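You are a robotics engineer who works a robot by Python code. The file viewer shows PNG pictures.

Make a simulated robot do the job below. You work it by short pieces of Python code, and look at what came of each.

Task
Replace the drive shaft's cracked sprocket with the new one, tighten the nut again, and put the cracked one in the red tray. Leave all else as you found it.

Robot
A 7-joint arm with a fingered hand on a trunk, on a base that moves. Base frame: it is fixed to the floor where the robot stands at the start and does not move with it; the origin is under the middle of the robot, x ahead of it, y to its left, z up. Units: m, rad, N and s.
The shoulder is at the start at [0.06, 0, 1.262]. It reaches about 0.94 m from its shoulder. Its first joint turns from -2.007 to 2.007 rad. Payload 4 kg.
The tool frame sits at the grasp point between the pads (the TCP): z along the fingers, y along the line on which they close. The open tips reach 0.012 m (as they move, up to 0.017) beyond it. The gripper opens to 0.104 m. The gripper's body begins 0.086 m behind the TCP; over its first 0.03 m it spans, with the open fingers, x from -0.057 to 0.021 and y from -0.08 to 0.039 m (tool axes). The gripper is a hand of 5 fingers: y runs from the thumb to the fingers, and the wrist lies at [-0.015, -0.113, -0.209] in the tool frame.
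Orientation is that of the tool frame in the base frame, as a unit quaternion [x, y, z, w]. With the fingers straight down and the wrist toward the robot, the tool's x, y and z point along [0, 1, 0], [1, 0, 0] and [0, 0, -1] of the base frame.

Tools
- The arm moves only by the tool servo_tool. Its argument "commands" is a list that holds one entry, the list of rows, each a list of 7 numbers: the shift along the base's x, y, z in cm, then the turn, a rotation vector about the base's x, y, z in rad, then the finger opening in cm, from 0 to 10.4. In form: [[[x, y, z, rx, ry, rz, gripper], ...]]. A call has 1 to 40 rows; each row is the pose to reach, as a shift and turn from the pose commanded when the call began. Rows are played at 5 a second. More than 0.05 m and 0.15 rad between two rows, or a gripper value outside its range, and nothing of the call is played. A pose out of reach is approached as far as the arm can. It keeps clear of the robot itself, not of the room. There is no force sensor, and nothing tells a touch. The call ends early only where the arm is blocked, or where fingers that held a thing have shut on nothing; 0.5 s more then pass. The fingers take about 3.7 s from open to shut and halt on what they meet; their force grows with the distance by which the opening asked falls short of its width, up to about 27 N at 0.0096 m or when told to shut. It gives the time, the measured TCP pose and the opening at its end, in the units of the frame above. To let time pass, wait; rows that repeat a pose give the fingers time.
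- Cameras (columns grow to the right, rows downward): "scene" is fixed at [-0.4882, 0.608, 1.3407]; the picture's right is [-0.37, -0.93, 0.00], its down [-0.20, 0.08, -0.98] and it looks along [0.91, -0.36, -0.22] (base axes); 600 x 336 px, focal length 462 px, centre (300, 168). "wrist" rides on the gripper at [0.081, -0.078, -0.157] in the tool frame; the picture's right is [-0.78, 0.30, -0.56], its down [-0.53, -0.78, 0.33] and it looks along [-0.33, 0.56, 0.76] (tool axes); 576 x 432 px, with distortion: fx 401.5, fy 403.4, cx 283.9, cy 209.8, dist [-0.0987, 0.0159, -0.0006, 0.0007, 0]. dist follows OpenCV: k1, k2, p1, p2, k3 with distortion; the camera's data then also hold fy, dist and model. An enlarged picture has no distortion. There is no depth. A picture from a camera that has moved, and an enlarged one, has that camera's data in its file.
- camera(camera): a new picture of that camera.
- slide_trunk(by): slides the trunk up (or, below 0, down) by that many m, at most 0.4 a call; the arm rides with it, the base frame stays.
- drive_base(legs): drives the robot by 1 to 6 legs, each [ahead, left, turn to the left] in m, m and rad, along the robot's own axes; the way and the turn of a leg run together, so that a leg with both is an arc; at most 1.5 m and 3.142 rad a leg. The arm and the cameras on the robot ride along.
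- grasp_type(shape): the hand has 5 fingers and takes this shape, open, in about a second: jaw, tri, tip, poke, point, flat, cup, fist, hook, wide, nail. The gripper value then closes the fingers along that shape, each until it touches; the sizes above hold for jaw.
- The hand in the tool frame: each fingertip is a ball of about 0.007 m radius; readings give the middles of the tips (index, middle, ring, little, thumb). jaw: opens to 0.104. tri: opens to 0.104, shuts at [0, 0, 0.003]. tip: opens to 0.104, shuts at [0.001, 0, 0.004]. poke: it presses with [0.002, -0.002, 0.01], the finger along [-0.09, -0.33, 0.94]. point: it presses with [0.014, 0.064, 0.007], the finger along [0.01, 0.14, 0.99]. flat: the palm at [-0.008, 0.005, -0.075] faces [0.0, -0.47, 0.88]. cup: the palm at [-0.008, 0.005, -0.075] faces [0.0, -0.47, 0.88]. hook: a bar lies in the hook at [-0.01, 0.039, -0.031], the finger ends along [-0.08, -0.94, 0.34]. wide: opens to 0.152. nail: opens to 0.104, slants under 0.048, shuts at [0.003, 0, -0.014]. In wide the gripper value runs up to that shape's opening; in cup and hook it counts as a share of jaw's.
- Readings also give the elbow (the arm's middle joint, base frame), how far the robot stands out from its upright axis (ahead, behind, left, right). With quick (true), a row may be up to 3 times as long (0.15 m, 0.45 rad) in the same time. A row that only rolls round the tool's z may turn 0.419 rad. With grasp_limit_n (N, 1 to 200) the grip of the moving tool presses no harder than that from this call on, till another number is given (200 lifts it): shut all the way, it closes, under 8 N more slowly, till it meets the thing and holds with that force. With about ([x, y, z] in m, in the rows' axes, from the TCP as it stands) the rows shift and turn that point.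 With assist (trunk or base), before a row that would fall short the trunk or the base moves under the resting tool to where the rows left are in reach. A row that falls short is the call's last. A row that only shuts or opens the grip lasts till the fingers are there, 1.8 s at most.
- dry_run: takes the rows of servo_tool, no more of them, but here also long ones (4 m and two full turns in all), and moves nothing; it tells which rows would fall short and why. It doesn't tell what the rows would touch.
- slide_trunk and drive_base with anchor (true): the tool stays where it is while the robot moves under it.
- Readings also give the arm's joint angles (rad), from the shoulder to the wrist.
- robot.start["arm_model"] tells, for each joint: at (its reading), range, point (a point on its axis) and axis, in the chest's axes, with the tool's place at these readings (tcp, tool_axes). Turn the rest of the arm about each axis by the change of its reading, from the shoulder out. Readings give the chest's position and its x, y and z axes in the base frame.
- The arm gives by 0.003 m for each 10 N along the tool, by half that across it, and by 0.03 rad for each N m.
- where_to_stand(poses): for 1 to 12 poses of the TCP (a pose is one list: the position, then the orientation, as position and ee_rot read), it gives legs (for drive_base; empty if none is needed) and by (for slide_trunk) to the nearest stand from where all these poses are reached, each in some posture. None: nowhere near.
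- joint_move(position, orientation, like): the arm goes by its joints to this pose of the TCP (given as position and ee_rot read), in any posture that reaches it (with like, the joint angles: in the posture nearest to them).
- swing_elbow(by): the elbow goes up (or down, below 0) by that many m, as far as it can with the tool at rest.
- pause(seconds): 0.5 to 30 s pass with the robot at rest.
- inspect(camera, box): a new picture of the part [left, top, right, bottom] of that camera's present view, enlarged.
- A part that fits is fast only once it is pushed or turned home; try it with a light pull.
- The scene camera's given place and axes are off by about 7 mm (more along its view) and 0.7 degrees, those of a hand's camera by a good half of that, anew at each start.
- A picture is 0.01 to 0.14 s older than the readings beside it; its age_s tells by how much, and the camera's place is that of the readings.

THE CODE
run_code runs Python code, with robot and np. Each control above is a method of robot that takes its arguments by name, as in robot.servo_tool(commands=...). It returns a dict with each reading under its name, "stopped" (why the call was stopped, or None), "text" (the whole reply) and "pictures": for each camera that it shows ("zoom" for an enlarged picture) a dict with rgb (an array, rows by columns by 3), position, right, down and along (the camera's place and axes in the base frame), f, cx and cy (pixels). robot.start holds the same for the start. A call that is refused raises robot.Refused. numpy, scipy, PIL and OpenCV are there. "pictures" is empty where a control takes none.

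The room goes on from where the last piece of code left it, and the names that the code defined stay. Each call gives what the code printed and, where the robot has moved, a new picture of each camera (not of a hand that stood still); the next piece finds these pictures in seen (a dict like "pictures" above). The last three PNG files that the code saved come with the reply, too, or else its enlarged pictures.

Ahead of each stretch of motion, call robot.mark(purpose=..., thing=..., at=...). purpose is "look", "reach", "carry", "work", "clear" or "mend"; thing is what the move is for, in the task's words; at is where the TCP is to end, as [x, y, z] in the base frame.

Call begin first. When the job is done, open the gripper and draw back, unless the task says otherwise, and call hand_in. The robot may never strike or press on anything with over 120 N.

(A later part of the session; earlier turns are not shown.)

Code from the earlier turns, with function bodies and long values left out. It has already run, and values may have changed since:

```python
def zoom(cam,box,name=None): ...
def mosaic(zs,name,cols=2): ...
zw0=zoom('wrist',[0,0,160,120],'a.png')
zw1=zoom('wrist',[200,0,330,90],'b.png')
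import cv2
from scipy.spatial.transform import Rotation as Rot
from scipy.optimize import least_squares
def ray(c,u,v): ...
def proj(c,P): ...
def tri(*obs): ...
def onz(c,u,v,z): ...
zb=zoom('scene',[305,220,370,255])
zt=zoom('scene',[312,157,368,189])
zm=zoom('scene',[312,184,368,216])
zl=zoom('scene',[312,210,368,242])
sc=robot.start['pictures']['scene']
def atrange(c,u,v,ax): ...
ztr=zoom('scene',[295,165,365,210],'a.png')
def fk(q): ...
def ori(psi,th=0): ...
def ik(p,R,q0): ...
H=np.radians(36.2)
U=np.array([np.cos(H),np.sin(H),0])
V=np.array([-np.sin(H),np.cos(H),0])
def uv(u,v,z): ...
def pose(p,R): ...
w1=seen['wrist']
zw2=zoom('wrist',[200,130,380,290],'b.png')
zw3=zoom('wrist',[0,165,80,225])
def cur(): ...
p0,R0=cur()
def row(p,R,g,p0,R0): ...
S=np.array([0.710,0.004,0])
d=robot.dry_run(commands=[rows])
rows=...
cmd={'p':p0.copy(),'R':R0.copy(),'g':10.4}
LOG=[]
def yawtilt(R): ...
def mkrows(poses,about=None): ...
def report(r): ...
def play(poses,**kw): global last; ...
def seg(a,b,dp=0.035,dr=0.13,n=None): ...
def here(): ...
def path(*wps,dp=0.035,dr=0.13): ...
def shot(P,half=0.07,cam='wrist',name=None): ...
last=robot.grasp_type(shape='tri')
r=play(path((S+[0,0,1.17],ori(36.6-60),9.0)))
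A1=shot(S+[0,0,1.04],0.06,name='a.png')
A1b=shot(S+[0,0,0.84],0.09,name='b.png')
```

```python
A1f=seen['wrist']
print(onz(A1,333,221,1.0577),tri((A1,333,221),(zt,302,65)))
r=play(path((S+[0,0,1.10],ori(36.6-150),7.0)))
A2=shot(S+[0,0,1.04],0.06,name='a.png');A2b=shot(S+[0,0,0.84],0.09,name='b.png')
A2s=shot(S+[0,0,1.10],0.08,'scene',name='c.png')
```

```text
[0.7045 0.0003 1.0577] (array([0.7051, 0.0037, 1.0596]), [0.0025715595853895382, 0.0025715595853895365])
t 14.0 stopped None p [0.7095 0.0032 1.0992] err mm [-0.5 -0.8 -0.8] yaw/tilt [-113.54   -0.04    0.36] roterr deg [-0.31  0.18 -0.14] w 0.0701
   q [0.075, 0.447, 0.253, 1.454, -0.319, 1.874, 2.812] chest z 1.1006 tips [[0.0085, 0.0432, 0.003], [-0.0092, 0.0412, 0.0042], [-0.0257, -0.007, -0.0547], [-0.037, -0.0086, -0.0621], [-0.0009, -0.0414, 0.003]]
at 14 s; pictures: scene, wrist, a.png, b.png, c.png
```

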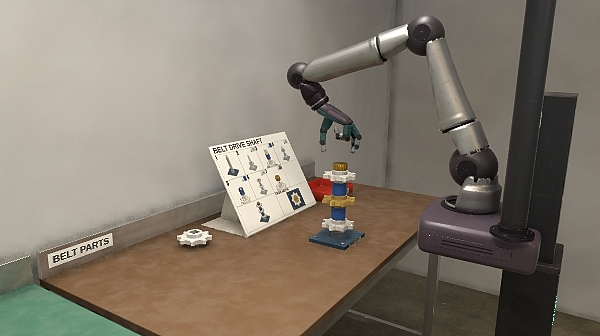

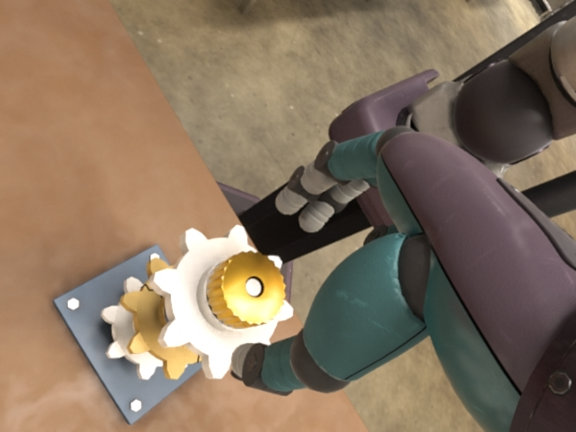

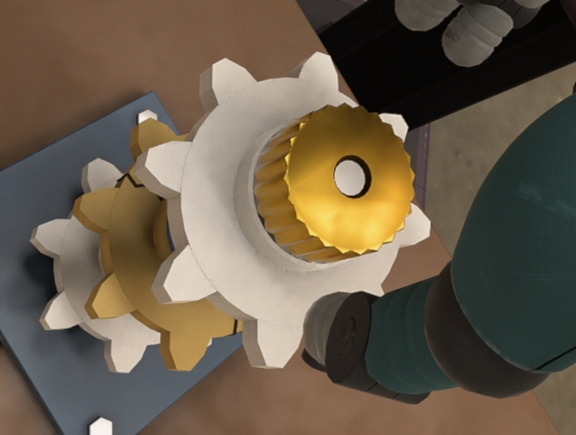

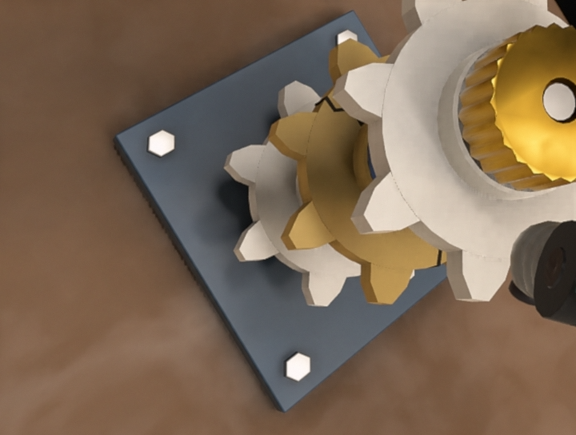

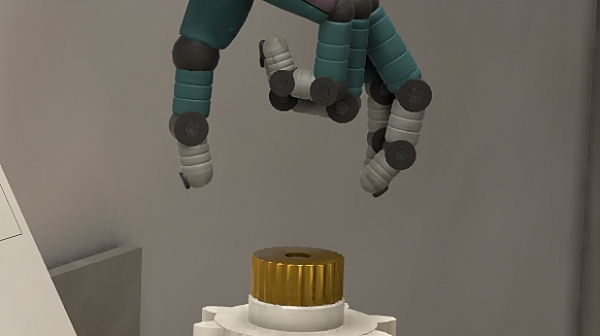

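```python
def corr(c,e):
    Rc=np.stack([c['right'],c['down'],c['along']],1)
    u_,_,vt=np.linalg.svd(Rc);Rc=u_@vt
    R2=Rc@Rot.from_rotvec(e[3:6]).as_matrix()
    d=dict(c);d['position']=c['position']+Rc@e[:3];d['right'],d['down'],d['along']=R2.T
    return d
def isscene(c): return abs(c['position'][0]+0.4882)<1e-3
for c,pts in [(A1b,[(129,208),(244,395)]),(A2b,[(160,142),(298,367)])]:
    for p in pts:
        P=onz(c,*p,0.834)-S;print(p,P@U,P@V)
for c,pts in [(A1,[(323,78),(413,146),(436,267),(377,374),(249,414),(133,340),(116,204),(205,94)]),(A2,[(326,54),(215,63),(138,157),(160,296),(267,367),(430,228)])]:
    for p in pts:
        P=onz(c,*p,1.027)-onz(c,*((333,221) if c is A1 else (352,177)),1.058);print(p,np.hypot(*P[:2]).round(4),np.degrees(np.arctan2(P[1],P[0])).round(1))
print(tri((A1,333,221),(A2,352,177)))
p,R=cur();tips=np.array(last['fingertips'])@R.T+p
print(proj(A2s,tips),proj(A2,tips))
TIP2=tips
```

```text
(129, 208) 0.040355489077497114 0.056578104303290556
(244, 395) -0.053406470075371616 0.05686325484165781
(160, 142) 0.03440207575412065 -0.05695879148687048
(298, 367) 0.03472541484266186 0.057432512621860464
(323, 78) 0.0493 -8.5
(413, 146) 0.0494 -54.1
(436, 267) 0.0497 -101.1
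(377, 374) 0.0497 -144.6
(249, 414) 0.0498 168.7
(133, 340) 0.0515 123.8
(116, 204) 0.0516 82.6
(205, 94) 0.0497 36.8
(326, 54) 0.0492 -100.1
(215, 63) 0.0492 -52.1
(138, 157) 0.0517 -8.3
(160, 296) 0.0514 35.1
(267, 367) 0.0496 78.1
(430, 228) 0.0491 171.1
(array([ 0.7038, -0.0002,  1.0608]), [0.0016752729829609023, 0.0016752729829609357])
[[391.02   173.627 ]
 [389.8721 182.815 ]
 [290.7522  63.9572]
 [288.6746  51.3888]
 [214.2094 177.2052]] [[428.2785   9.0161]
 [473.7379  51.4467]
 [665.4214 205.4599]
 [736.5064 234.746 ]
 [347.9137 342.3732]]
at 14 s; pictures: none, as the robot has not moved
```

```python
OBS=[(A1,'nut',333.3,221),(A2,'nut',352.5,177),(zt,'nut',302,65),(A2s,'nut',298,255),
(A1b,'FL',129,208),(A1b,'NL',244,395),(A2b,'FR',160,142),(A2b,'FL',298,367),
(zw0,'FL',104,130),(zw0,'NL',113,313),(zw0,'NR',404,354),(zw0,'FR',385,188),(zw3,'FR',152,275),
(zb,'FL',90,158),(zb,'NL',347,221),(zb,'NR',503,116),
(A1b,'cFL',83,203),(A2b,'cFR',118,134),(A2b,'cFL',286,411),(A2b,'cNR',354,10),(zw3,'cFR',261,271),(zw0,'cFL',68,106),(zw0,'cNL',78,342),(zw0,'cNR',433,386),(zb,'cFL',37,176),(zb,'cNL',365,259),(zb,'cNR',553,124),
(zw2,'s1',178,284),(zw1,'s1',219,90),(zw2,'s2',313,367),(zw1,'s2',386,141),(zw2,'s3',293,376),(zw1,'s3',361,173),(ztr,'s2',440,168),(ztr,'s3',438,209),
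(A1,'t7',323,78),(A1,'t6',413,146),(A1,'t5',436,267),(A1,'t4',377,374),(A1,'t0',205,94),(A1,'t3',253,414),(A2,'t5',326,54),(A2,'t6',217,62),(A2,'t3',430,228),(A2,'t7',148,152),(A2,'t0',172,295),(A2,'t1',277,366),(A1,'t1',124,202),(A1,'t2',141,341)]
def pts(x):
    sx,sy,yaw,a,b,zb_,ca,cb,zc,zn,tr,tz,ty=x[12:25]
    u=np.array([np.cos(yaw),np.sin(yaw),0]);v=np.array([-np.sin(yaw),np.cos(yaw),0]);c=np.array([sx,sy,0]);Z=np.array([0,0,1])
    D={'nut':c+Z*zn}
    for n,i,j in [('FL',1,1),('FR',1,-1),('NL',-1,1),('NR',-1,-1)]:
        D[n]=c+i*a*u+j*b*v+Z*zb_;D['c'+n]=c+i*ca*u+j*cb*v+Z*zc
    for k in range(8): D['t%d'%k]=c+np.array([tr*np.cos(ty+k*np.pi/4),tr*np.sin(ty+k*np.pi/4),tz])
    for k in range(3): D['s%d'%(k+1)]=x[25+3*k:28+3*k]
    return D
def BA(x0,extra=None):
    keys=sorted({tuple(np.round(o[0]['position'],2)) for o in OBS if not isscene(o[0])})
    x0=np.r_[x0[:34],np.zeros(6*len(keys))]
    def f(x):
        D=pts(x);res=[]
        for c,n,u,v in OBS:
            e=x[6:12] if isscene(c) else x[:6]+x[34+6*keys.index(tuple(np.round(c['position'],2))):][:6]
            P=D[n] if isinstance(n,str) else n
            res+=list((proj(corr(c,e),P)[0]-[u,v])/(1.5 if isinstance(n,str) else 3))
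        res+=list(x[:3]/0.004)+list(x[3:6]/0.007)+list(x[6:9]/[.007,.007,.015])+list(x[9:12]/0.012)
        res+=list((x[34:].reshape(-1,6)/[.0004,.0004,.0004,.0015,.0015,.0015]).ravel())
        return np.array(res)
    s=least_squares(f,x0,loss='soft_l1',x_scale=0.01)
    sd=np.sqrt(np.diag(np.linalg.inv(s.jac.T@s.jac)))
    return s,sd
OBS+=[(A2s,TIP2[4],198,173),(A2s,TIP2[1],374,180)]
x0=np.r_[np.zeros(12),0.705,0.0,H,.047,.057,.834,.06,.07,.83,1.06,.0495,1.028,H,1.048,-.174,.86,1.115,-.255,.856,1.117,-.256,.83]
s,sd=BA(x0);X=s.x
print(X[:12],sd[:12]);print(X[12:25],sd[12:25],np.degrees(X[[14,24]]));print(np.round(s.fun[:2*len(OBS)],1))
```

```text
[ 0.0009  0.0027 -0.0041  0.0011  0.      0.0005 -0.0006 -0.0021  0.0031 -0.0042  0.0064 -0.016 ] [0.0011 0.0009 0.0019 0.0022 0.0026 0.0024 0.004  0.0047 0.0057 0.0035 0.0029 0.0018]
[0.7004 0.0003 0.6254 0.0468 0.057  0.8369 0.0592 0.0696 0.8321 1.0578 0.0501 1.026  0.6272] [0.0006 0.0005 0.0034 0.0002 0.0002 0.0016 0.0003 0.0003 0.0016 0.0011 0.0003 0.0014 0.0046] [35.8312 35.9342]
[-0.7  0.5  0.6 -0.3 -0.2 -0.2 -0.1  0.4  0.6  0.   0.1  0.3  1.7 -0.1  0.6 -0.5  0.2 -0.3  0.2  0.4  0.1  0.1 -0.1  0.3  0.4  0.   0.   0.5  0.5  0.2  0.4
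 -0.6 -0.4 -0.5 -0.9  0.2 -0.5  0.5 -0.6 -0.  -0.3 -0.2 -0.1  0.3 -0.4 -0.7 -0.2  0.  -0.   0.2 -0.5 -1.2 -0.3  0.7  0.2  0.8 -0.4 -0.3  0.1 -0.3 -0.   0.4
 -0.3 -0.4  0.4 -0.1 -0.1 -0.3  0.2  0.3  0.2  0.3 -0.6  0.4 -0.6 -3.2 -0.3 -0.3  0.8  0.1  0.9  0.5 -1.  -0.6  2.1 -0.9  0.8  0.4  0.1  3.1 -1.7 -1.2 -0.5
  0.5 -0.1 -0.6  0.5  0.9  0.5 -0.4  0.4  0.1]
at 14 s; pictures: none, as the robot has not moved
```

```python
S=np.array([0.7004,0.0003,0]);ZT=0.820
EW=X[:6].copy();ES=X[6:12].copy()
def C(c): return corr(c,ES if isscene(c) else EW)
robot.mark(purpose='reach',thing='nut',at=[0.7004,0.0003,1.051])
Pn=S+[0.0005,0.0008,1.052]
r=play(path((Pn+[0,0,0.022],ori(-113.4),6.6),(Pn,ori(-113.4),6.0,0.012)))
A3=shot(S+[0,0,1.04],0.06,name='a.png')
print(onz(C(A3),*proj(C(A3),S+[0,0,1.058])[0],1.058),proj(C(A3),S+[0,0,1.058]))
r=play([(Pn,ori(-113.4),0.0)],grasp_limit_n=200)
A4=shot(S+[0,0,1.04],0.06,name='b.png');A4s=shot(S+[0,0,1.06],0.05,'scene',name='c.png')
```

```text
t 15.3 stopped None p [0.7021 0.0021 1.0508] err mm [ 1.2  1.  -1.2] yaw/tilt [-113.54   -0.04    0.36] roterr deg [-0.31  0.18 -0.14] w 0.0589
   q [0.063, 0.478, 0.239, 1.553, -0.312, 1.747, 2.85] chest z 1.1006 tips [[0.008, 0.0374, 0.0042], [-0.0091, 0.0375, 0.0045], [-0.0247, -0.0072, -0.0561], [-0.0355, -0.0088, -0.062], [-0.0005, -0.0381, 0.0025]]
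[0.7004 0.0003 1.058 ] [[322.2673 186.9004]]
t 18.0 stopped None p [0.7022 0.0019 1.0508] err mm [ 1.3  0.8 -1.2] yaw/tilt [-113.54   -0.04    0.36] roterr deg [-0.31  0.18 -0.14] w 0.0347
   q [0.063, 0.478, 0.239, 1.553, -0.312, 1.747, 2.852] chest z 1.1006 tips [[0.0093, 0.0248, 0.0044], [-0.0091, 0.0267, 0.0036], [-0.0248, -0.005, -0.0658], [-0.0369, -0.0048, -0.0703], [0.0014, -0.0242, 0.003]]
at 18 s; pictures: scene, wrist, a.png, b.png, c.png
```

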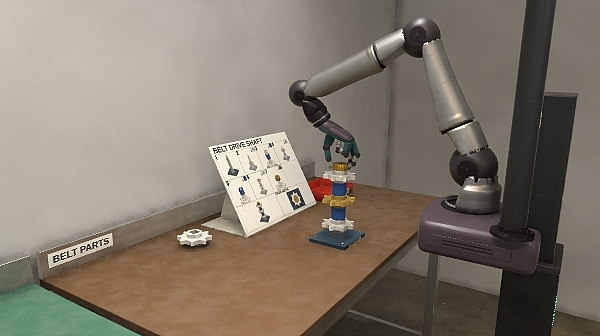

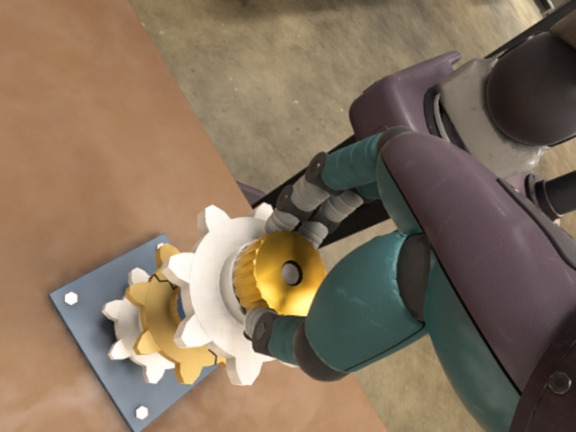

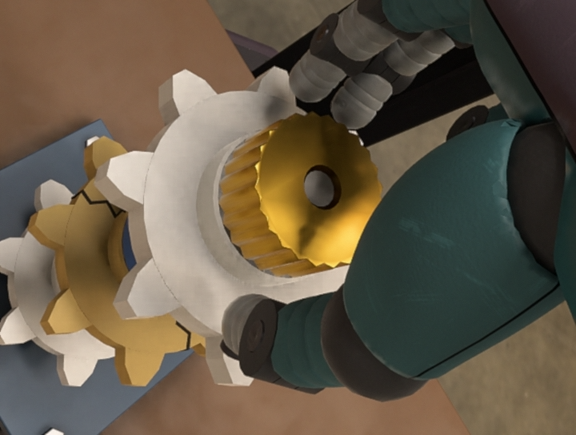

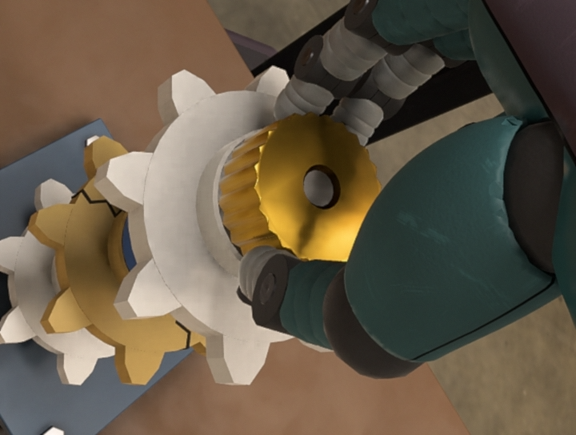

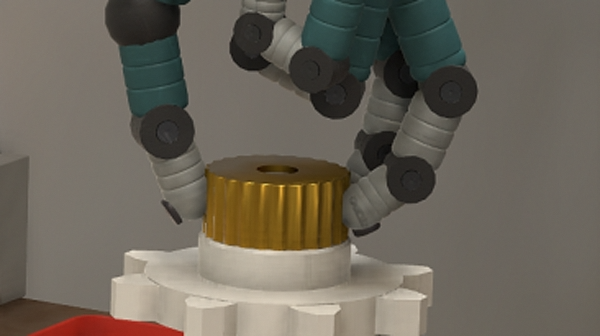

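```python
off=np.array([-0.0005,0.0012,0])
def turn(a0,a1,z0,z1,g0,g1=None,off=off,step=8.0):
    n=int(np.ceil(abs(a1-a0)/step));g1=g0 if g1 is None else g1;out=[]
    for k in range(1,n+1):
        t=k/n;R=ori(a0+(a1-a0)*t);out.append((S+[0,0,z0+(z1-z0)*t]-R@off,R,g0+(g1-g0)*t))
    return out
NB=[322,156,358,176]
N0=zoom('scene',NB)
robot.mark(purpose='work',thing='nut',at=[0.7004,0.0003,1.054])
r=play(turn(-113.4,36.6,1.052,1.0528,0.0))
A5=shot(S+[0,0,1.04],0.06,name='a.png');A5b=shot(S+[0,0,0.84],0.09,name='b.png');N1=zoom('scene',NB);mosaic([N0,N1],'c.png')
```

```text
t 22.4 stopped None p [0.6982 0.001  1.0517] err mm [-0.9385  1.0141 -1.1   ] yaw/tilt [36.61 -0.26  0.26] roterr deg [-0.05 -0.36  0.01] w 0.0333
   q [0.044, -0.093, -0.059, 2.232, 0.152, 0.356, -0.23] chest z 1.101 tips [[0.0099, 0.0244, 0.0041], [-0.0091, 0.0254, 0.0031], [-0.0244, -0.0042, -0.0655], [-0.0369, -0.0048, -0.0703], [-0.0002, -0.0249, 0.0034]]
at 22 s; pictures: scene, wrist, a.png, b.png, c.png
```

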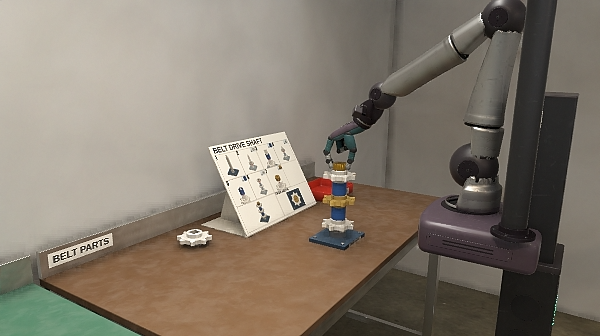

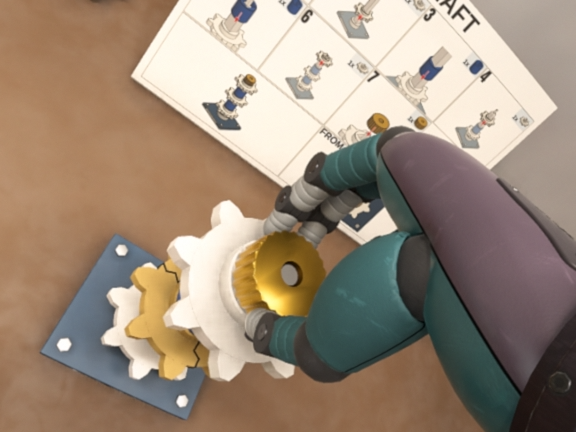

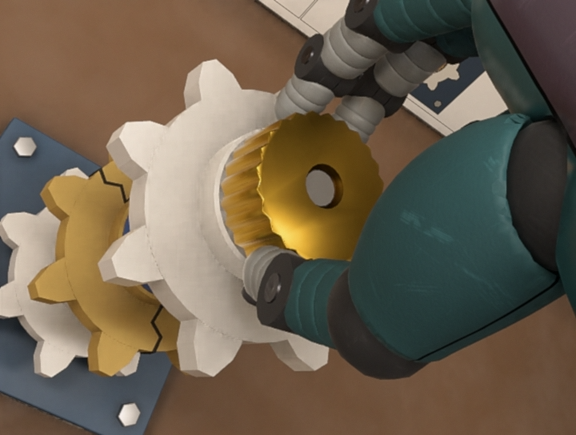

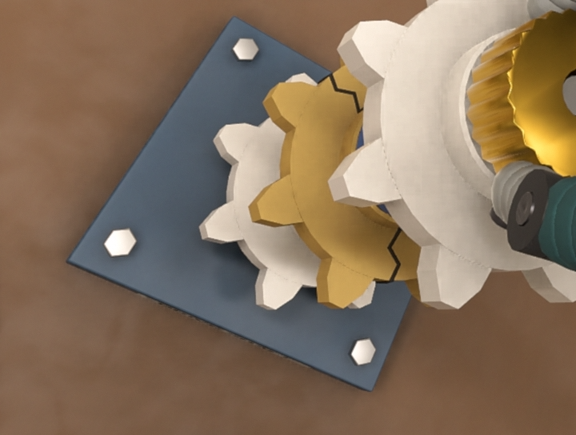

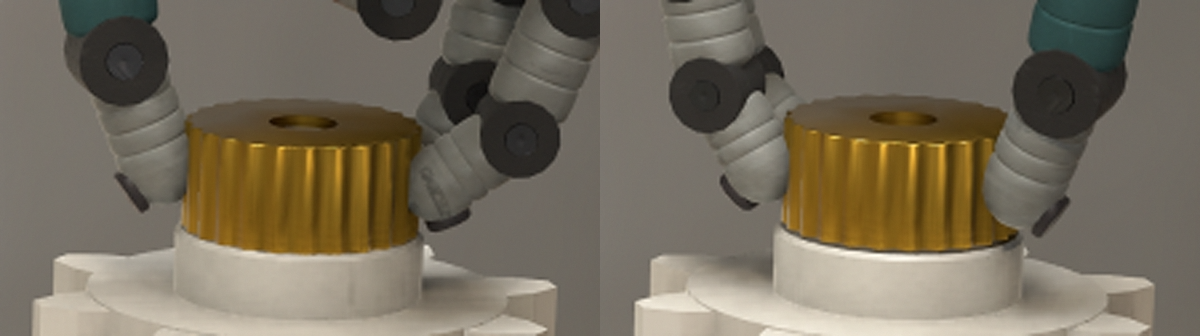

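```python
r=play(turn(36.6,191.6,1.0528,1.0555,0.0))
A6=shot(S+[0,0,1.04],0.06,name='a.png');A6b=shot(S+[0,0,0.84],0.09,name='b.png');N2=zoom('scene',NB);mosaic([N1,N2],'c.png')
def nutrise(N):
    g=lambda z:cv2.cvtColor(z['rgb'],cv2.COLOR_RGB2GRAY).astype(np.float32)
    t=g(N0)[104:140,255:350];m=cv2.matchTemplate(g(N)[:170,220:390],t,cv2.TM_CCOEFF_NORMED)
    j,i=np.unravel_index(m.argmax(),m.shape)
    dj=0.5*(m[j-1,i]-m[j+1,i])/(m[j-1,i]-2*m[j,i]+m[j+1,i]) if 0<j<m.shape[0]-1 else 0
    return round(float((104-j-dj)/5.35),2),round(float((i+220-255)/5.45),2),round(float(m.max()),2)
print(nutrise(N1),nutrise(N2))
```

```text
t 27.0 stopped None p [ 0.7014 -0.0013  1.0527] err mm [-0.276  -1.3515 -2.8   ] yaw/tilt [-168.55   -0.18    0.15] roterr deg [ 0.14  0.18 -0.15] w 0.0332
   q [0.072, 0.506, -0.052, 1.492, 0.222, 1.765, -2.852] chest z 1.1015 tips [[0.0097, 0.0243, 0.0043], [-0.0094, 0.0263, 0.0036], [-0.0244, -0.0042, -0.0655], [-0.0369, -0.0048, -0.0703], [0.0008, -0.0251, 0.0024]]
(0.73, 0.0, 0.92) (1.47, 0.18, 0.72)
at 27 s; pictures: scene, wrist, a.png, b.png, c.png
```

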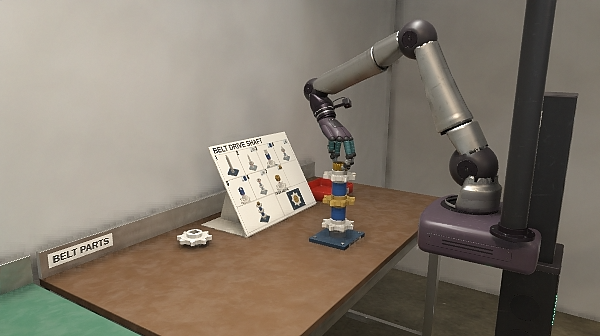

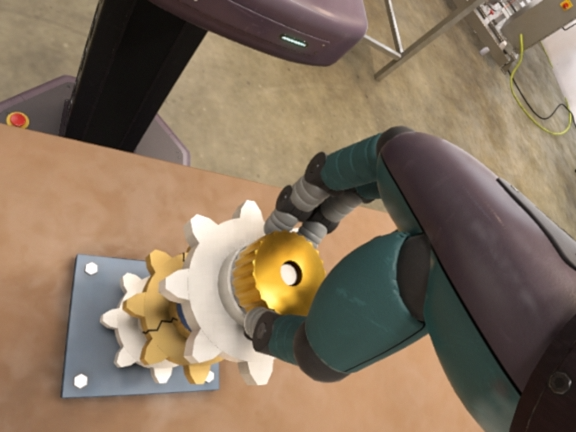

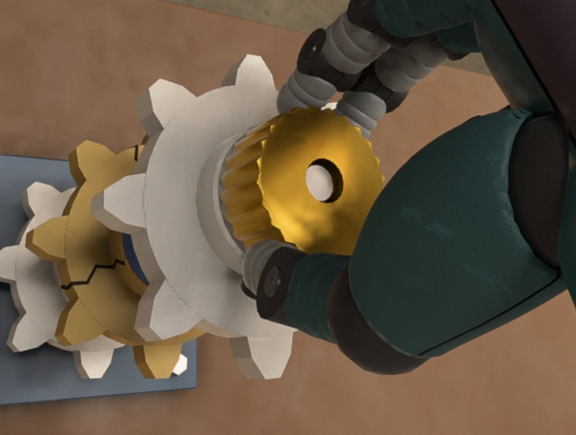

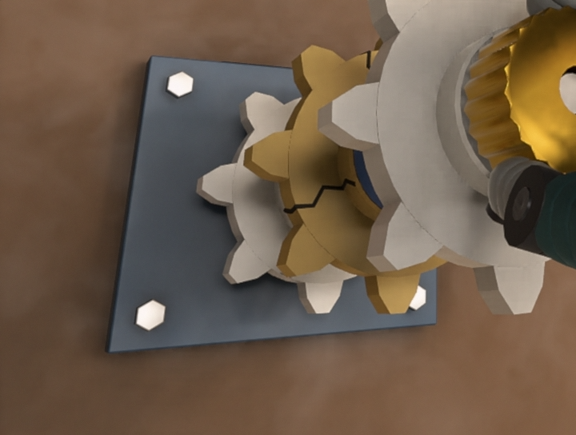

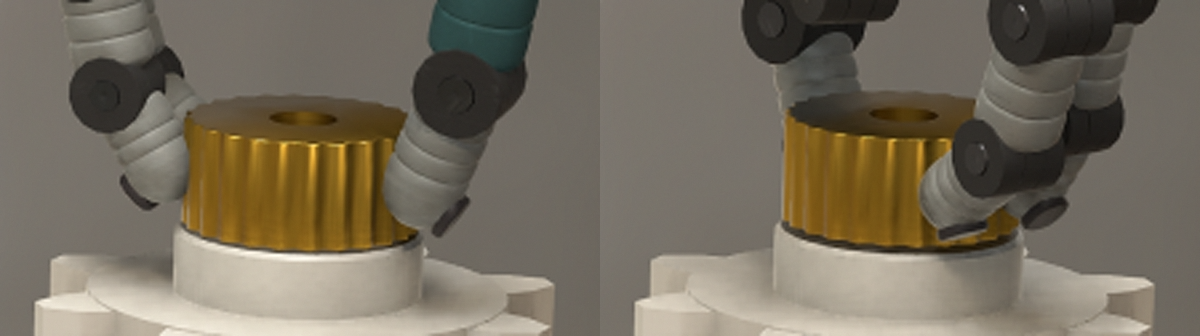

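```python
tot=305.
PITCH=0.00175
def unscrew_stroke():
    global tot
    z=1.052+PITCH*tot/360
    R=ori(191.6)
    r=play([(S+[0,0,z]-R@off,R,0.0),(S+[0,0,z]-R@off,R,5.8)]+turn(191.6,-113.4,z,z,5.8,step=20))
    if r['stopped']: return r
    R=ori(-113.4)
    r=play([(S+[0,0,z]-R@off,R,0.0)])
    if r['stopped']: return r
    r=play(turn(-113.4,191.6,z+0.001,z+PITCH*305/360+0.0025,0.0,step=12))
    tot+=305
    return r
robot.mark(purpose='work',thing='nut',at=[0.7004,0.0003,1.057])
r=unscrew_stroke()
N3=zoom('scene',NB);print(tot,nutrise(N3));mosaic([N2,N3],'c.png');A7=shot(S+[0,0,1.04],0.06,name='a.png')
```

```text
t 32.5 stopped None p [0.7005 0.0004 1.0547] err mm [-0.8355 -0.8027  1.2174] yaw/tilt [-113.65   -0.09    0.14] roterr deg [-0.09  0.14 -0.25] w 0.0583
   q [0.098, 0.473, 0.286, 1.559, -0.325, 1.751, 2.868] chest z 1.1018 tips [[0.0091, 0.037, 0.004], [-0.0074, 0.0372, 0.0033], [-0.0257, -0.0067, -0.055], [-0.0367, -0.0081, -0.0617], [-0.0001, -0.0372, 0.0032]]
t 34.3 stopped None p [0.7005 0.0004 1.0546] err mm [-0.8355 -0.8027  1.1174] yaw/tilt [-113.54   -0.09    0.14] roterr deg [-0.09  0.14 -0.14] w 0.0324
   q [0.096, 0.475, 0.286, 1.559, -0.325, 1.752, 2.866] chest z 1.1018 tips [[0.0098, 0.0239, 0.0039], [-0.0081, 0.0249, 0.0039], [-0.0251, -0.0084, -0.062], [-0.0369, -0.0076, -0.0681], [0.0005, -0.025, 0.0024]]
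t 40.2 stopped None p [ 0.7022 -0.001   1.0562] err mm [ 0.524  -1.0515 -1.2653] yaw/tilt [-168.55   -0.25    0.06] roterr deg [ 0.23  0.11 -0.15] w 0.0316
   q [0.047, 0.506, -0.087, 1.487, 0.232, 1.773, -2.866] chest z 1.1017 tips [[0.0093, 0.025, 0.0035], [-0.0099, 0.0256, 0.0042], [-0.0246, -0.0052, -0.0658], [-0.0369, -0.0058, -0.0709], [-0.0002, -0.0248, 0.002]]
610.0 (2.9, 0.18, 0.78)
at 40 s; pictures: scene, wrist, c.png, a.png
```

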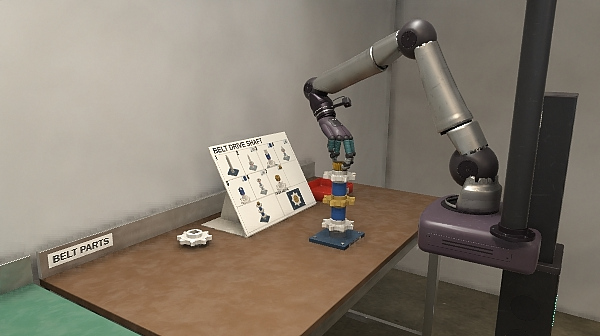

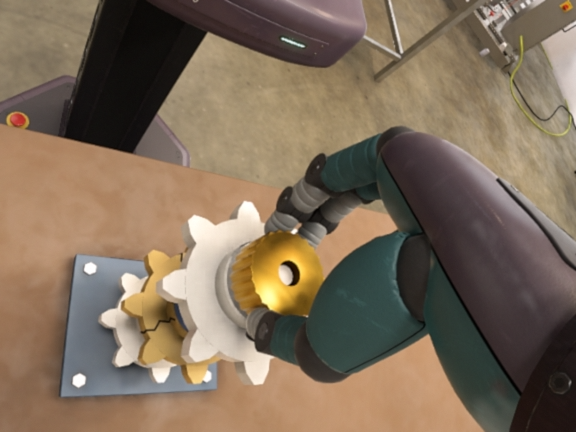

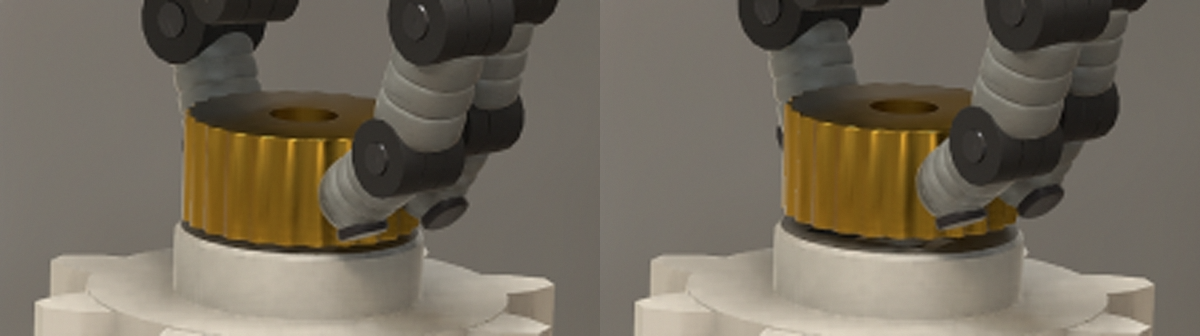

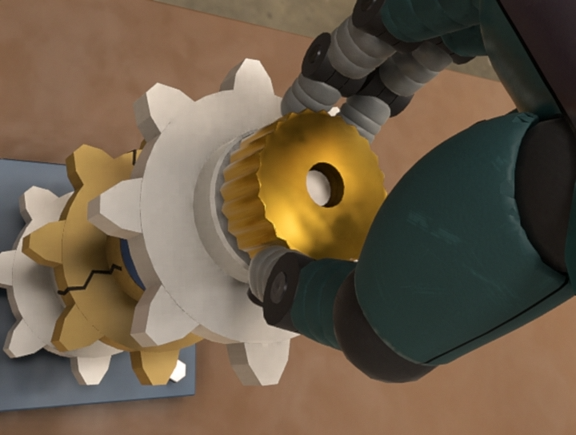

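```python
def unscrew_stroke():
    global tot
    z=1.0515+PITCH*tot/360
    R=ori(191.6)
    r=play([(S+[0,0,z+0.001]-R@off,R,0.0),(S+[0,0,z+0.001]-R@off,R,5.8)]+turn(191.6,-113.4,z+0.001,z,5.8,step=20)+[(S+[0,0,z]-ori(-113.4)@off,ori(-113.4),0.0)])
    if r['stopped']: return r
    r=play(turn(-113.4,191.6,z+0.0015,z+PITCH*305/360+0.0042,0.0,step=12))
    tot+=305
    return r
robot.mark(purpose='work',thing='nut',at=[0.7004,0.0003,1.059])
r=unscrew_stroke()
N4=zoom('scene',NB);print(tot,PITCH*tot/.36,nutrise(N4));mosaic([N3,N4],'c.png');A7=shot(S+[0,0,1.04],0.06,name='a.png')
```

```text
t 47.2 stopped None p [0.7028 0.0024 1.0548] err mm [1.4645 1.1973 0.3347] yaw/tilt [-113.18    0.14    0.09] roterr deg [-0.14 -0.09  0.22] w 0.0349
   q [0.063, 0.473, 0.244, 1.552, -0.316, 1.749, 2.85] chest z 1.1018 tips [[0.0091, 0.0258, 0.0038], [-0.0088, 0.0286, 0.0032], [-0.0245, -0.0068, -0.0619], [-0.0363, -0.0075, -0.0667], [0.0001, -0.0227, 0.0037]]
t 53.0 stopped None p [ 0.7025 -0.0003  1.0574] err mm [ 0.824  -0.3515 -2.7479] yaw/tilt [-168.55   -0.09    0.07] roterr deg [ 0.07  0.09 -0.15] w 0.0331
   q [0.019, 0.504, -0.124, 1.485, 0.241, 1.777, -2.878] chest z 1.1021 tips [[0.0091, 0.0258, 0.0038], [-0.0093, 0.0282, 0.0046], [-0.0247, -0.0052, -0.0662], [-0.0372, -0.005, -0.0701], [0.0001, -0.0227, 0.0037]]
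915.0 4.447916666666667 (4.39, 0.18, 0.74)
at 53 s; pictures: scene, wrist, c.png, a.png
```

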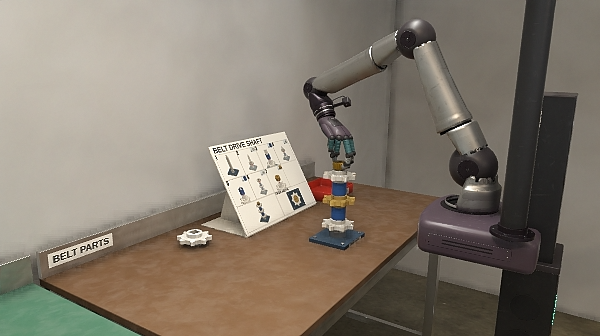

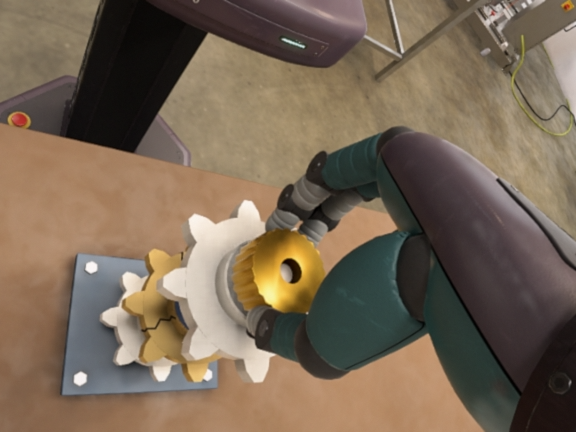

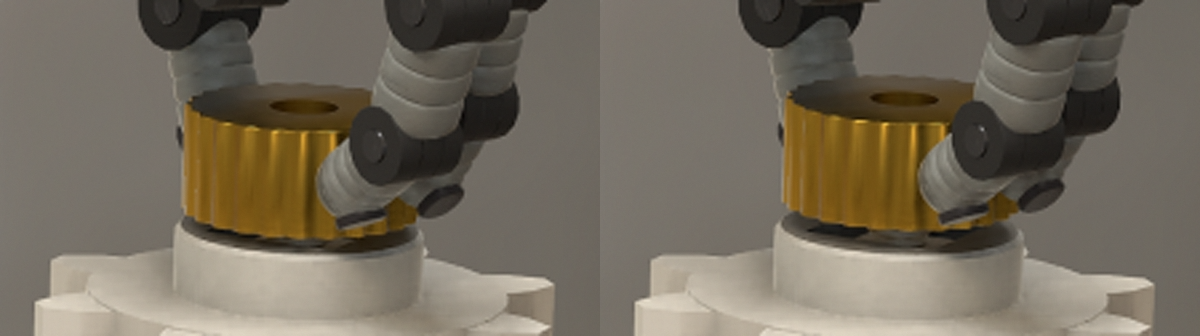

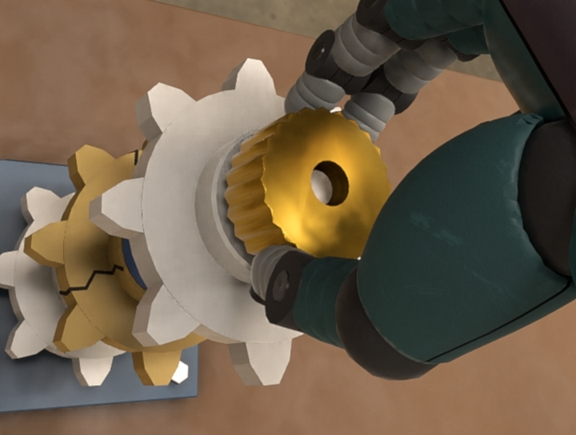

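```python
robot.mark(purpose='work',thing='nut',at=[0.7004,0.0003,1.061])
r=unscrew_stroke()
N5=zoom('scene',NB);print(tot,PITCH*tot/.36,nutrise(N5));mosaic([N4,N5],'c.png');A7=shot(S+[0,0,1.04],0.06,name='a.png')
```

```text
t 60.1 stopped None p [0.7009 0.0014 1.0568] err mm [-0.4355  0.1973  0.8521] yaw/tilt [-113.43    0.05    0.22] roterr deg [-0.22  0.05 -0.03] w 0.0331
   q [0.049, 0.471, 0.223, 1.55, -0.307, 1.752, 2.845] chest z 1.1022 tips [[0.01, 0.0266, 0.0038], [-0.0089, 0.0274, 0.0044], [-0.0247, -0.009, -0.0623], [-0.0358, -0.0077, -0.0671], [0.0007, -0.0237, 0.0033]]
t 65.9 stopped None p [0.7015 0.0006 1.0576] err mm [-0.176   0.5485 -4.0306] yaw/tilt [-168.23   -0.06   -0.25] roterr deg [ 0.11 -0.23  0.17] w 0.0315
   q [-0.01, 0.501, -0.162, 1.485, 0.251, 1.782, -2.889] chest z 1.1002 tips [[0.0084, 0.0261, 0.0044], [-0.0089, 0.0274, 0.0044], [-0.0255, -0.0037, -0.0641], [-0.037, -0.0061, -0.0709], [-0.0005, -0.0227, 0.0025]]
1220.0 5.930555555555556 (5.84, 0.18, 0.72)
at 66 s; pictures: scene, wrist, c.png, a.png
```

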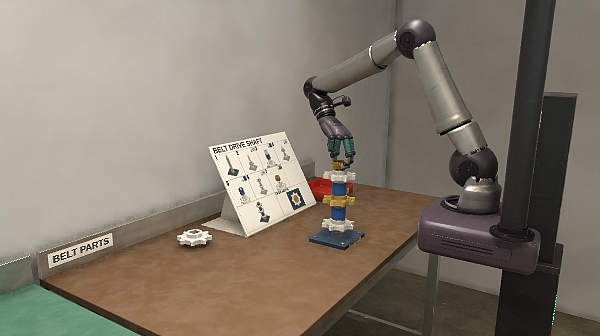

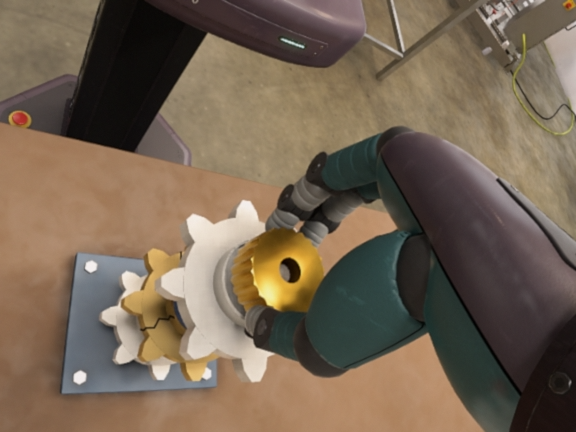

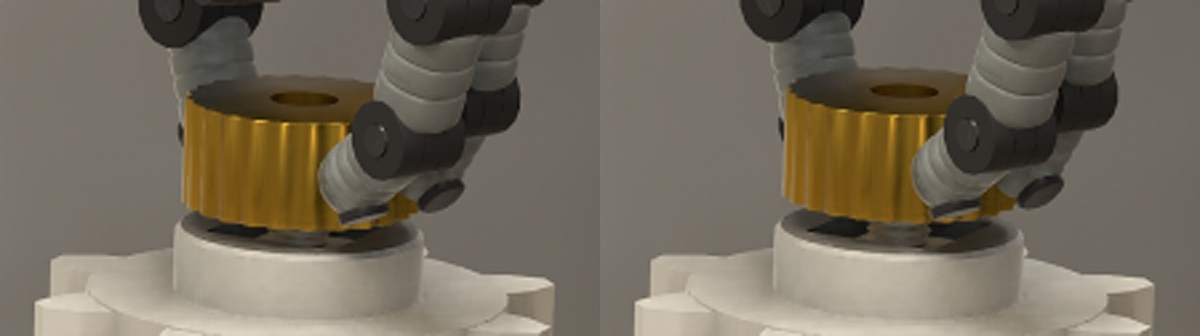

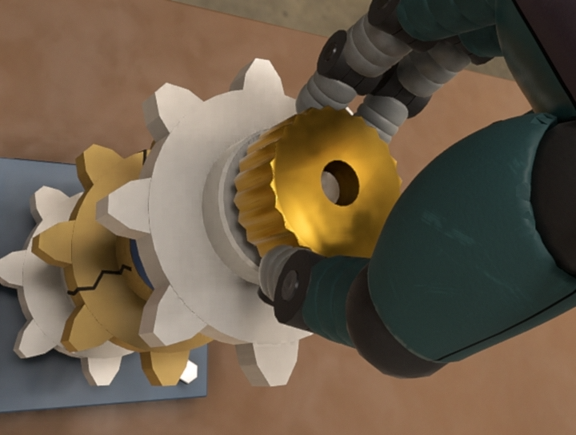

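```python
robot.mark(purpose='work',thing='nut',at=[0.7004,0.0003,1.064])
for i in range(3):
    r=unscrew_stroke()
    N6=zoom('scene',NB);nr=nutrise(N6);print('>>',tot,PITCH*tot/.36,nr)
    if r['stopped'] or abs(nr[0]-0.985*PITCH*tot/.36)>0.35: break
mosaic([N5,N6],'c.png');A7=shot(S+[0,0,1.04],0.06,name='a.png')
```

```text
t 72.7 stopped None p [0.7014 0.0012 1.0583] err mm [ 0.0645 -0.0027  0.8694] yaw/tilt [-113.43   -0.07    0.25] roterr deg [-0.2   0.16 -0.03] w 0.0324
   q [0.042, 0.466, 0.213, 1.548, -0.304, 1.758, 2.838] chest z 1.1023 tips [[0.0108, 0.0249, 0.0036], [-0.0086, 0.0243, 0.0037], [-0.0251, -0.0073, -0.0621], [-0.0361, -0.0073, -0.067], [-0.0006, -0.0245, 0.0032]]
t 78.6 stopped None p [0.702  0.0003 1.0625] err mm [ 0.324   0.2485 -0.6132] yaw/tilt [-168.23   -0.12    0.39] roterr deg [0.04 0.41 0.17] w 0.0307
   q [-0.014, 0.504, -0.169, 1.475, 0.257, 1.801, -2.889] chest z 1.1026 tips [[0.0108, 0.0249, 0.0036], [-0.0075, 0.025, 0.0043], [-0.0259, -0.0042, -0.0647], [-0.0368, -0.0056, -0.0708], [-0.0008, -0.025, 0.0034]]
>> 1525.0 7.4131944444444455 (10.26, -0.73, 0.77)
at 79 s; pictures: scene, wrist, c.png, a.png
```

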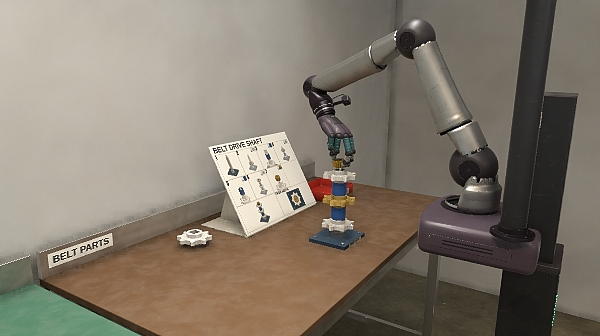

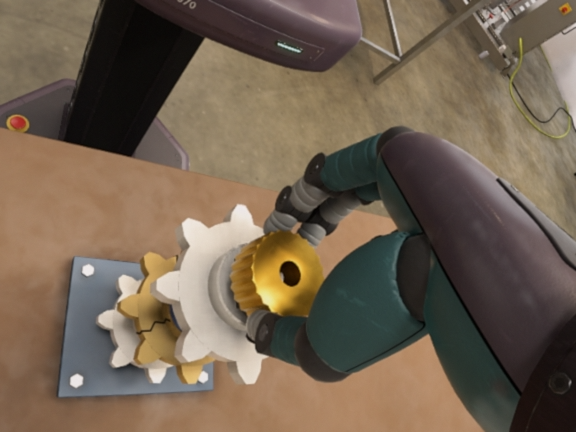

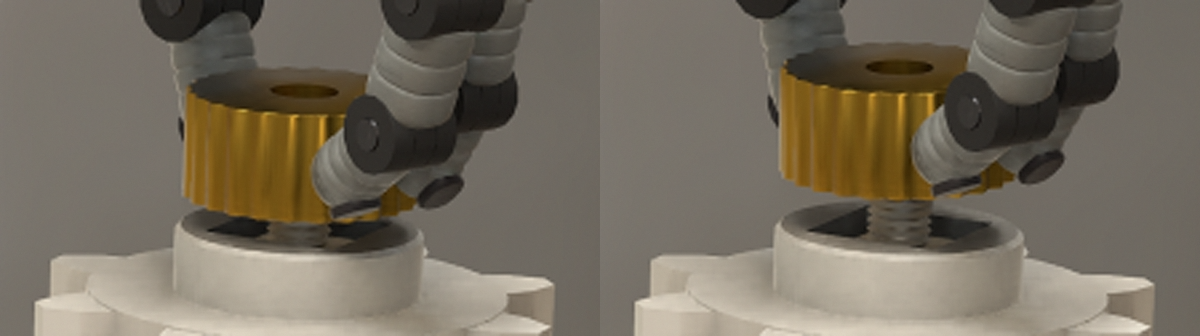

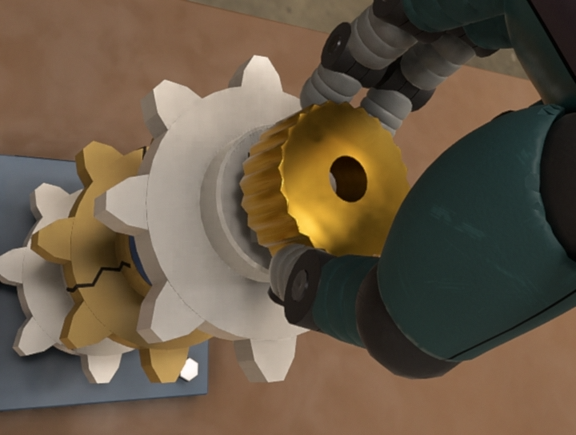

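```python
OBS+=[(A3,'nut',322.3,187),(A5b,'FL',245,48),(A5b,'NL',119,242),(A5b,'NR',363,352),(A6b,'NR',180,84),(A6b,'FR',151,315),(A5b,'cFL',234,16),(A5b,'cNL',67,261),(A5b,'cNR',372,389),(A6b,'cNR',152,55),(A6b,'cFR',110,351),(A6b,'cFL',436,323)]
s,sd=BA(X);X=s.x
print(X[:12],sd[:12]);print(X[12:25],sd[12:25],np.degrees(X[[14,24]]));print(np.round(s.fun[2*len(OBS)-24:2*len(OBS)],1))
EW=X[:6].copy();ES=X[6:12].copy();D=pts(X)
print('table',atrange(C(zb),365,289,D['cNL']),atrange(C(zb),37,207,D['cFL']),atrange(C(zb),552,154,D['cNR']))
ax=X[12:14]
for name,c,a,b in [('nut top',zt,(224,63),(380,68)),('nut bot/hub top',zt,(219,134),(383,139)),('hub bot',zt,(218,172),(381,177)),('disc top',zt,(160,170),(437,181)),('sp top',zt,(217,260),(372,265)),
  ('sp bot',zm,(213,108),(369,113)),('ydisc',zm,(207,146),(371,151)),('sp2 top',zm,(208,234),(362,238)),('sp2 bot',zl,(204,91),(357,96)),('hub',zl,(200,130),(359,135)),('collar top',zl,(186,220),(365,225)),('collar bot',zl,(185,268),(363,273))]:
    A=atrange(C(c),*a,ax);B=atrange(C(c),*b,ax);print(name,(A+B)/2,np.linalg.norm(A-B).round(4))
```

```text
[ 0.001   0.0028 -0.0047  0.0005  0.0003  0.0003 -0.0002 -0.0024  0.0017 -0.0045  0.0061 -0.0162] [0.001  0.0007 0.0016 0.0021 0.0023 0.0022 0.0038 0.0047 0.0052 0.0035 0.0028 0.0017]
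[0.7    0.0003 0.6262 0.0469 0.0571 0.8367 0.0593 0.0696 0.832  1.0578 0.0502 1.0259 0.6272] [0.0004 0.0004 0.003  0.0002 0.0002 0.0016 0.0003 0.0003 0.0016 0.0011 0.0003 0.0014 0.0044] [35.8783 35.9331]
[ 0.  -0.2  0.   0.3  0.3  0.   0.3 -0.3  0.6 -0.3  0.1 -0.2 -0.9  0.1  0.3 -0.9 -0.6  1.1 -0.1  0.8 -0.7  0.4  0.1  0.2]
table [0.6109 0.0214 0.8215] [0.7072 0.0911 0.8213] [ 0.6926 -0.0911  0.8216]
nut top [0.7    0.0002 1.0576] 0.0435
nut bot/hub top [ 0.6998 -0.0002  1.0372] 0.0459
hub bot [ 0.6998 -0.0002  1.0262] 0.0457
disc top [0.6999 0.0001 1.0259] 0.0777
sp top [0.7    0.0002 1.0006] 0.0437
sp bot [ 0.6998 -0.0001  0.962 ] 0.0442
ydisc [0.6999 0.     0.9507] 0.0466
sp2 top [0.7    0.0002 0.9246] 0.0439
sp2 bot [0.6999 0.0001 0.8854] 0.0439
hub [0.6999 0.     0.8735] 0.0457
collar top [0.7    0.0002 0.846 ] 0.0517
collar bot [0.6999 0.0001 0.8313] 0.0515
at 79 s; pictures: none, as the robot has not moved
```

```python
S=np.array([0.7001,0.0003,0]);ZT=0.8215
PNUT=uv(0.50,-0.25,0)
robot.mark(purpose='carry',thing='nut',at=list(map(float,PNUT+[0,0,0.836])))
p,R,g=here()
r=play(path((p+[0,0,0.012],R,0,0.006),(p+[0,0,0.035],R,0,0.012),(uv(0.53,-0.31,1.09),ori(165),0),(PNUT+[0,0,1.0],ori(140),0),(PNUT+[0,0,0.88],ori(110),0),(PNUT+[0,0,0.846],ori(110),0,0.017)))
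B1=shot(PNUT+[0,0,0.845],0.05,name='a.png');B1s=shot(PNUT+[0,0,0.845],0.04,'scene',name='b.png');B1t=zoom('scene',[318,157,362,182],'c.png')
```

```text
t 83.3 stopped None p [0.5492 0.0924 0.8467] err mm [-1.9316 -1.1628  0.7   ] yaw/tilt [110.28   0.02  -0.11] roterr deg [-0.11 -0.02  0.28] w 0.0307
   q [-0.175, 0.593, -0.059, 2.26, 1.59, 0.613, -2.651] chest z 1.1015 tips [[0.0087, 0.0251, 0.0041], [-0.0084, 0.0246, 0.004], [-0.0259, -0.0042, -0.0647], [-0.0368, -0.0056, -0.0708], [0.0, -0.0243, 0.0028]]
at 83 s; pictures: scene, wrist, a.png, b.png, c.png
```

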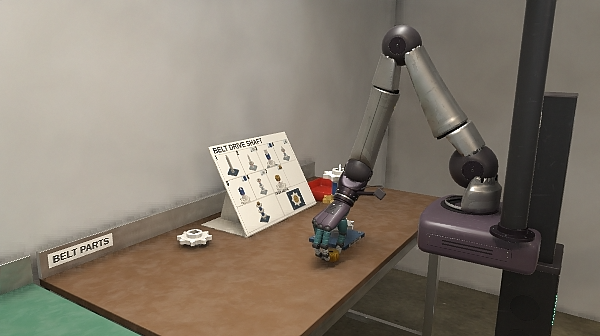

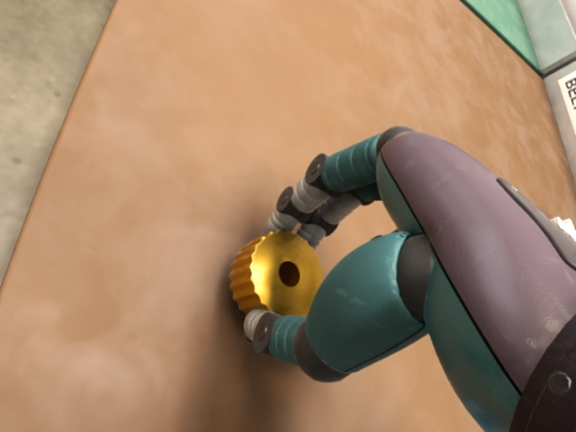

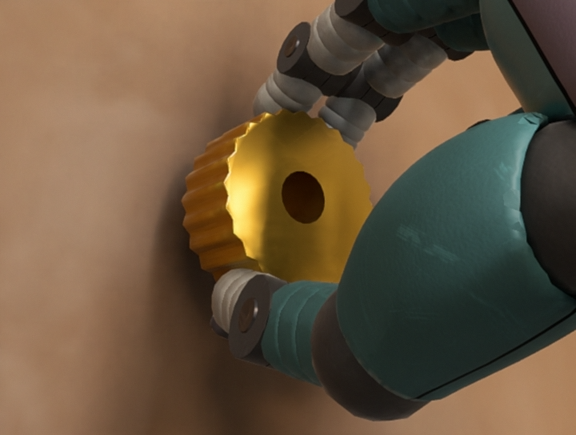

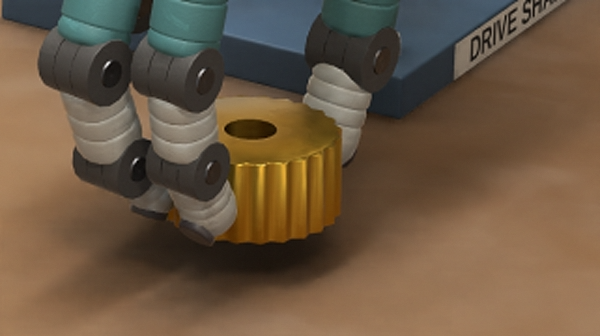

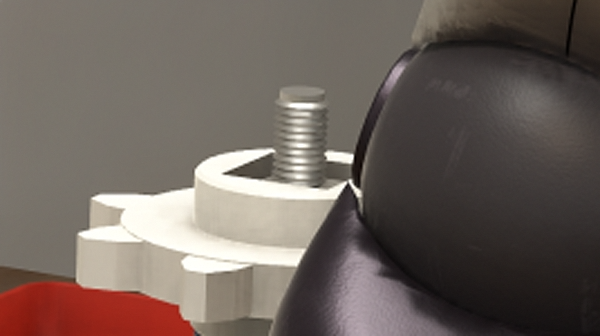

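```python
cTR=tri((C(sc),285,132),(C(w1),334,40))[0];cBR=onz(C(w1),213,189,ZT+.002);cBL=onz(C(sc),247,237,ZT+.002);cTL=cBL+cTR-cBR
for P in (cTR,cBR,cBL,cTL): print(P,P@U,P@V,proj(C(sc),P))
CARD=np.array([cBL+(cBR-cBL)*a+(cTL-cBL)*b for a in np.linspace(0,1,40) for b in np.linspace(0,1,30)])
BODY=[((-0.015,-0.113,-0.209),0.042),((-0.015,-0.085,-0.172),0.04),((-0.015,-0.06,-0.14),0.037),((0.085,-0.085,-0.168),0.035),((0.04,-0.09,-0.175),0.025),((-0.018,-0.02,-0.105),0.04),((-0.018,0.02,-0.085),0.04)]
def clear(poses,top=1.03):
    m1=m2=9
    for p,R,g in poses:
        for c,rad in BODY:
            P=p+R@np.array(c);d=np.hypot(*(P-S)[:2])
            m1=min(m1,np.hypot(max(d-0.05,0),max(P[2]-top,0))-rad,np.hypot(max(d-0.018,0),max(P[2]-1.032,0))-rad,np.hypot(max(d-0.006,0),max(P[2]-1.055,0))-rad)
            m2=min(m2,np.linalg.norm(CARD-P,axis=1).min()-rad)
    return round(float(m1),3),round(float(m2),3)
print(clear([here()]))
PNUT=PNUT+[-0.018,0.014,0]
robot.mark(purpose='carry',thing='nut',at=list(map(float,PNUT+[0,0,0.836])))
R=ori(110)
r=play(path((PNUT+[0,0,0.843],R,0,0.012),(PNUT+[0,0,0.8355],R,0,0.003)))
B2s=shot(PNUT+[0,0,0.84],0.04,'scene',name='b.png');B2=shot(PNUT+[0,0,0.835],0.05,name='a.png');NUTPOSE=cur()
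```

```text
[1.1605 0.0065 1.0861] 0.9403519101106278 -0.6801488977827768 [[284.7608 131.6349]]
[ 1.0477 -0.0792  0.8235] 0.7986925439617565 -0.6827261802620477 [[315.4634 203.6069]]
[0.8001 0.257  0.8235] 0.7974296648010432 -0.26517007518502 [[247. 237.]]
[0.9129 0.3427 1.0861] 0.9390890309499145 -0.26259279270574915 [[209.3877 147.1356]]
(0.011, 0.256)
t 84.6 stopped None p [0.533  0.1074 0.836 ] err mm [-0.1316 -0.1628  0.5   ] yaw/tilt [110.28   0.02  -0.11] roterr deg [-0.11 -0.02  0.28] w 0.0307
   q [-0.216, 0.627, -0.019, 2.26, 1.712, 0.574, -2.716] chest z 1.1015 tips [[0.0087, 0.0251, 0.0041], [-0.0084, 0.0246, 0.004], [-0.0259, -0.0042, -0.0647], [-0.0368, -0.0056, -0.0708], [0.0, -0.0243, 0.0028]]
at 85 s; pictures: scene, wrist, b.png, a.png
```

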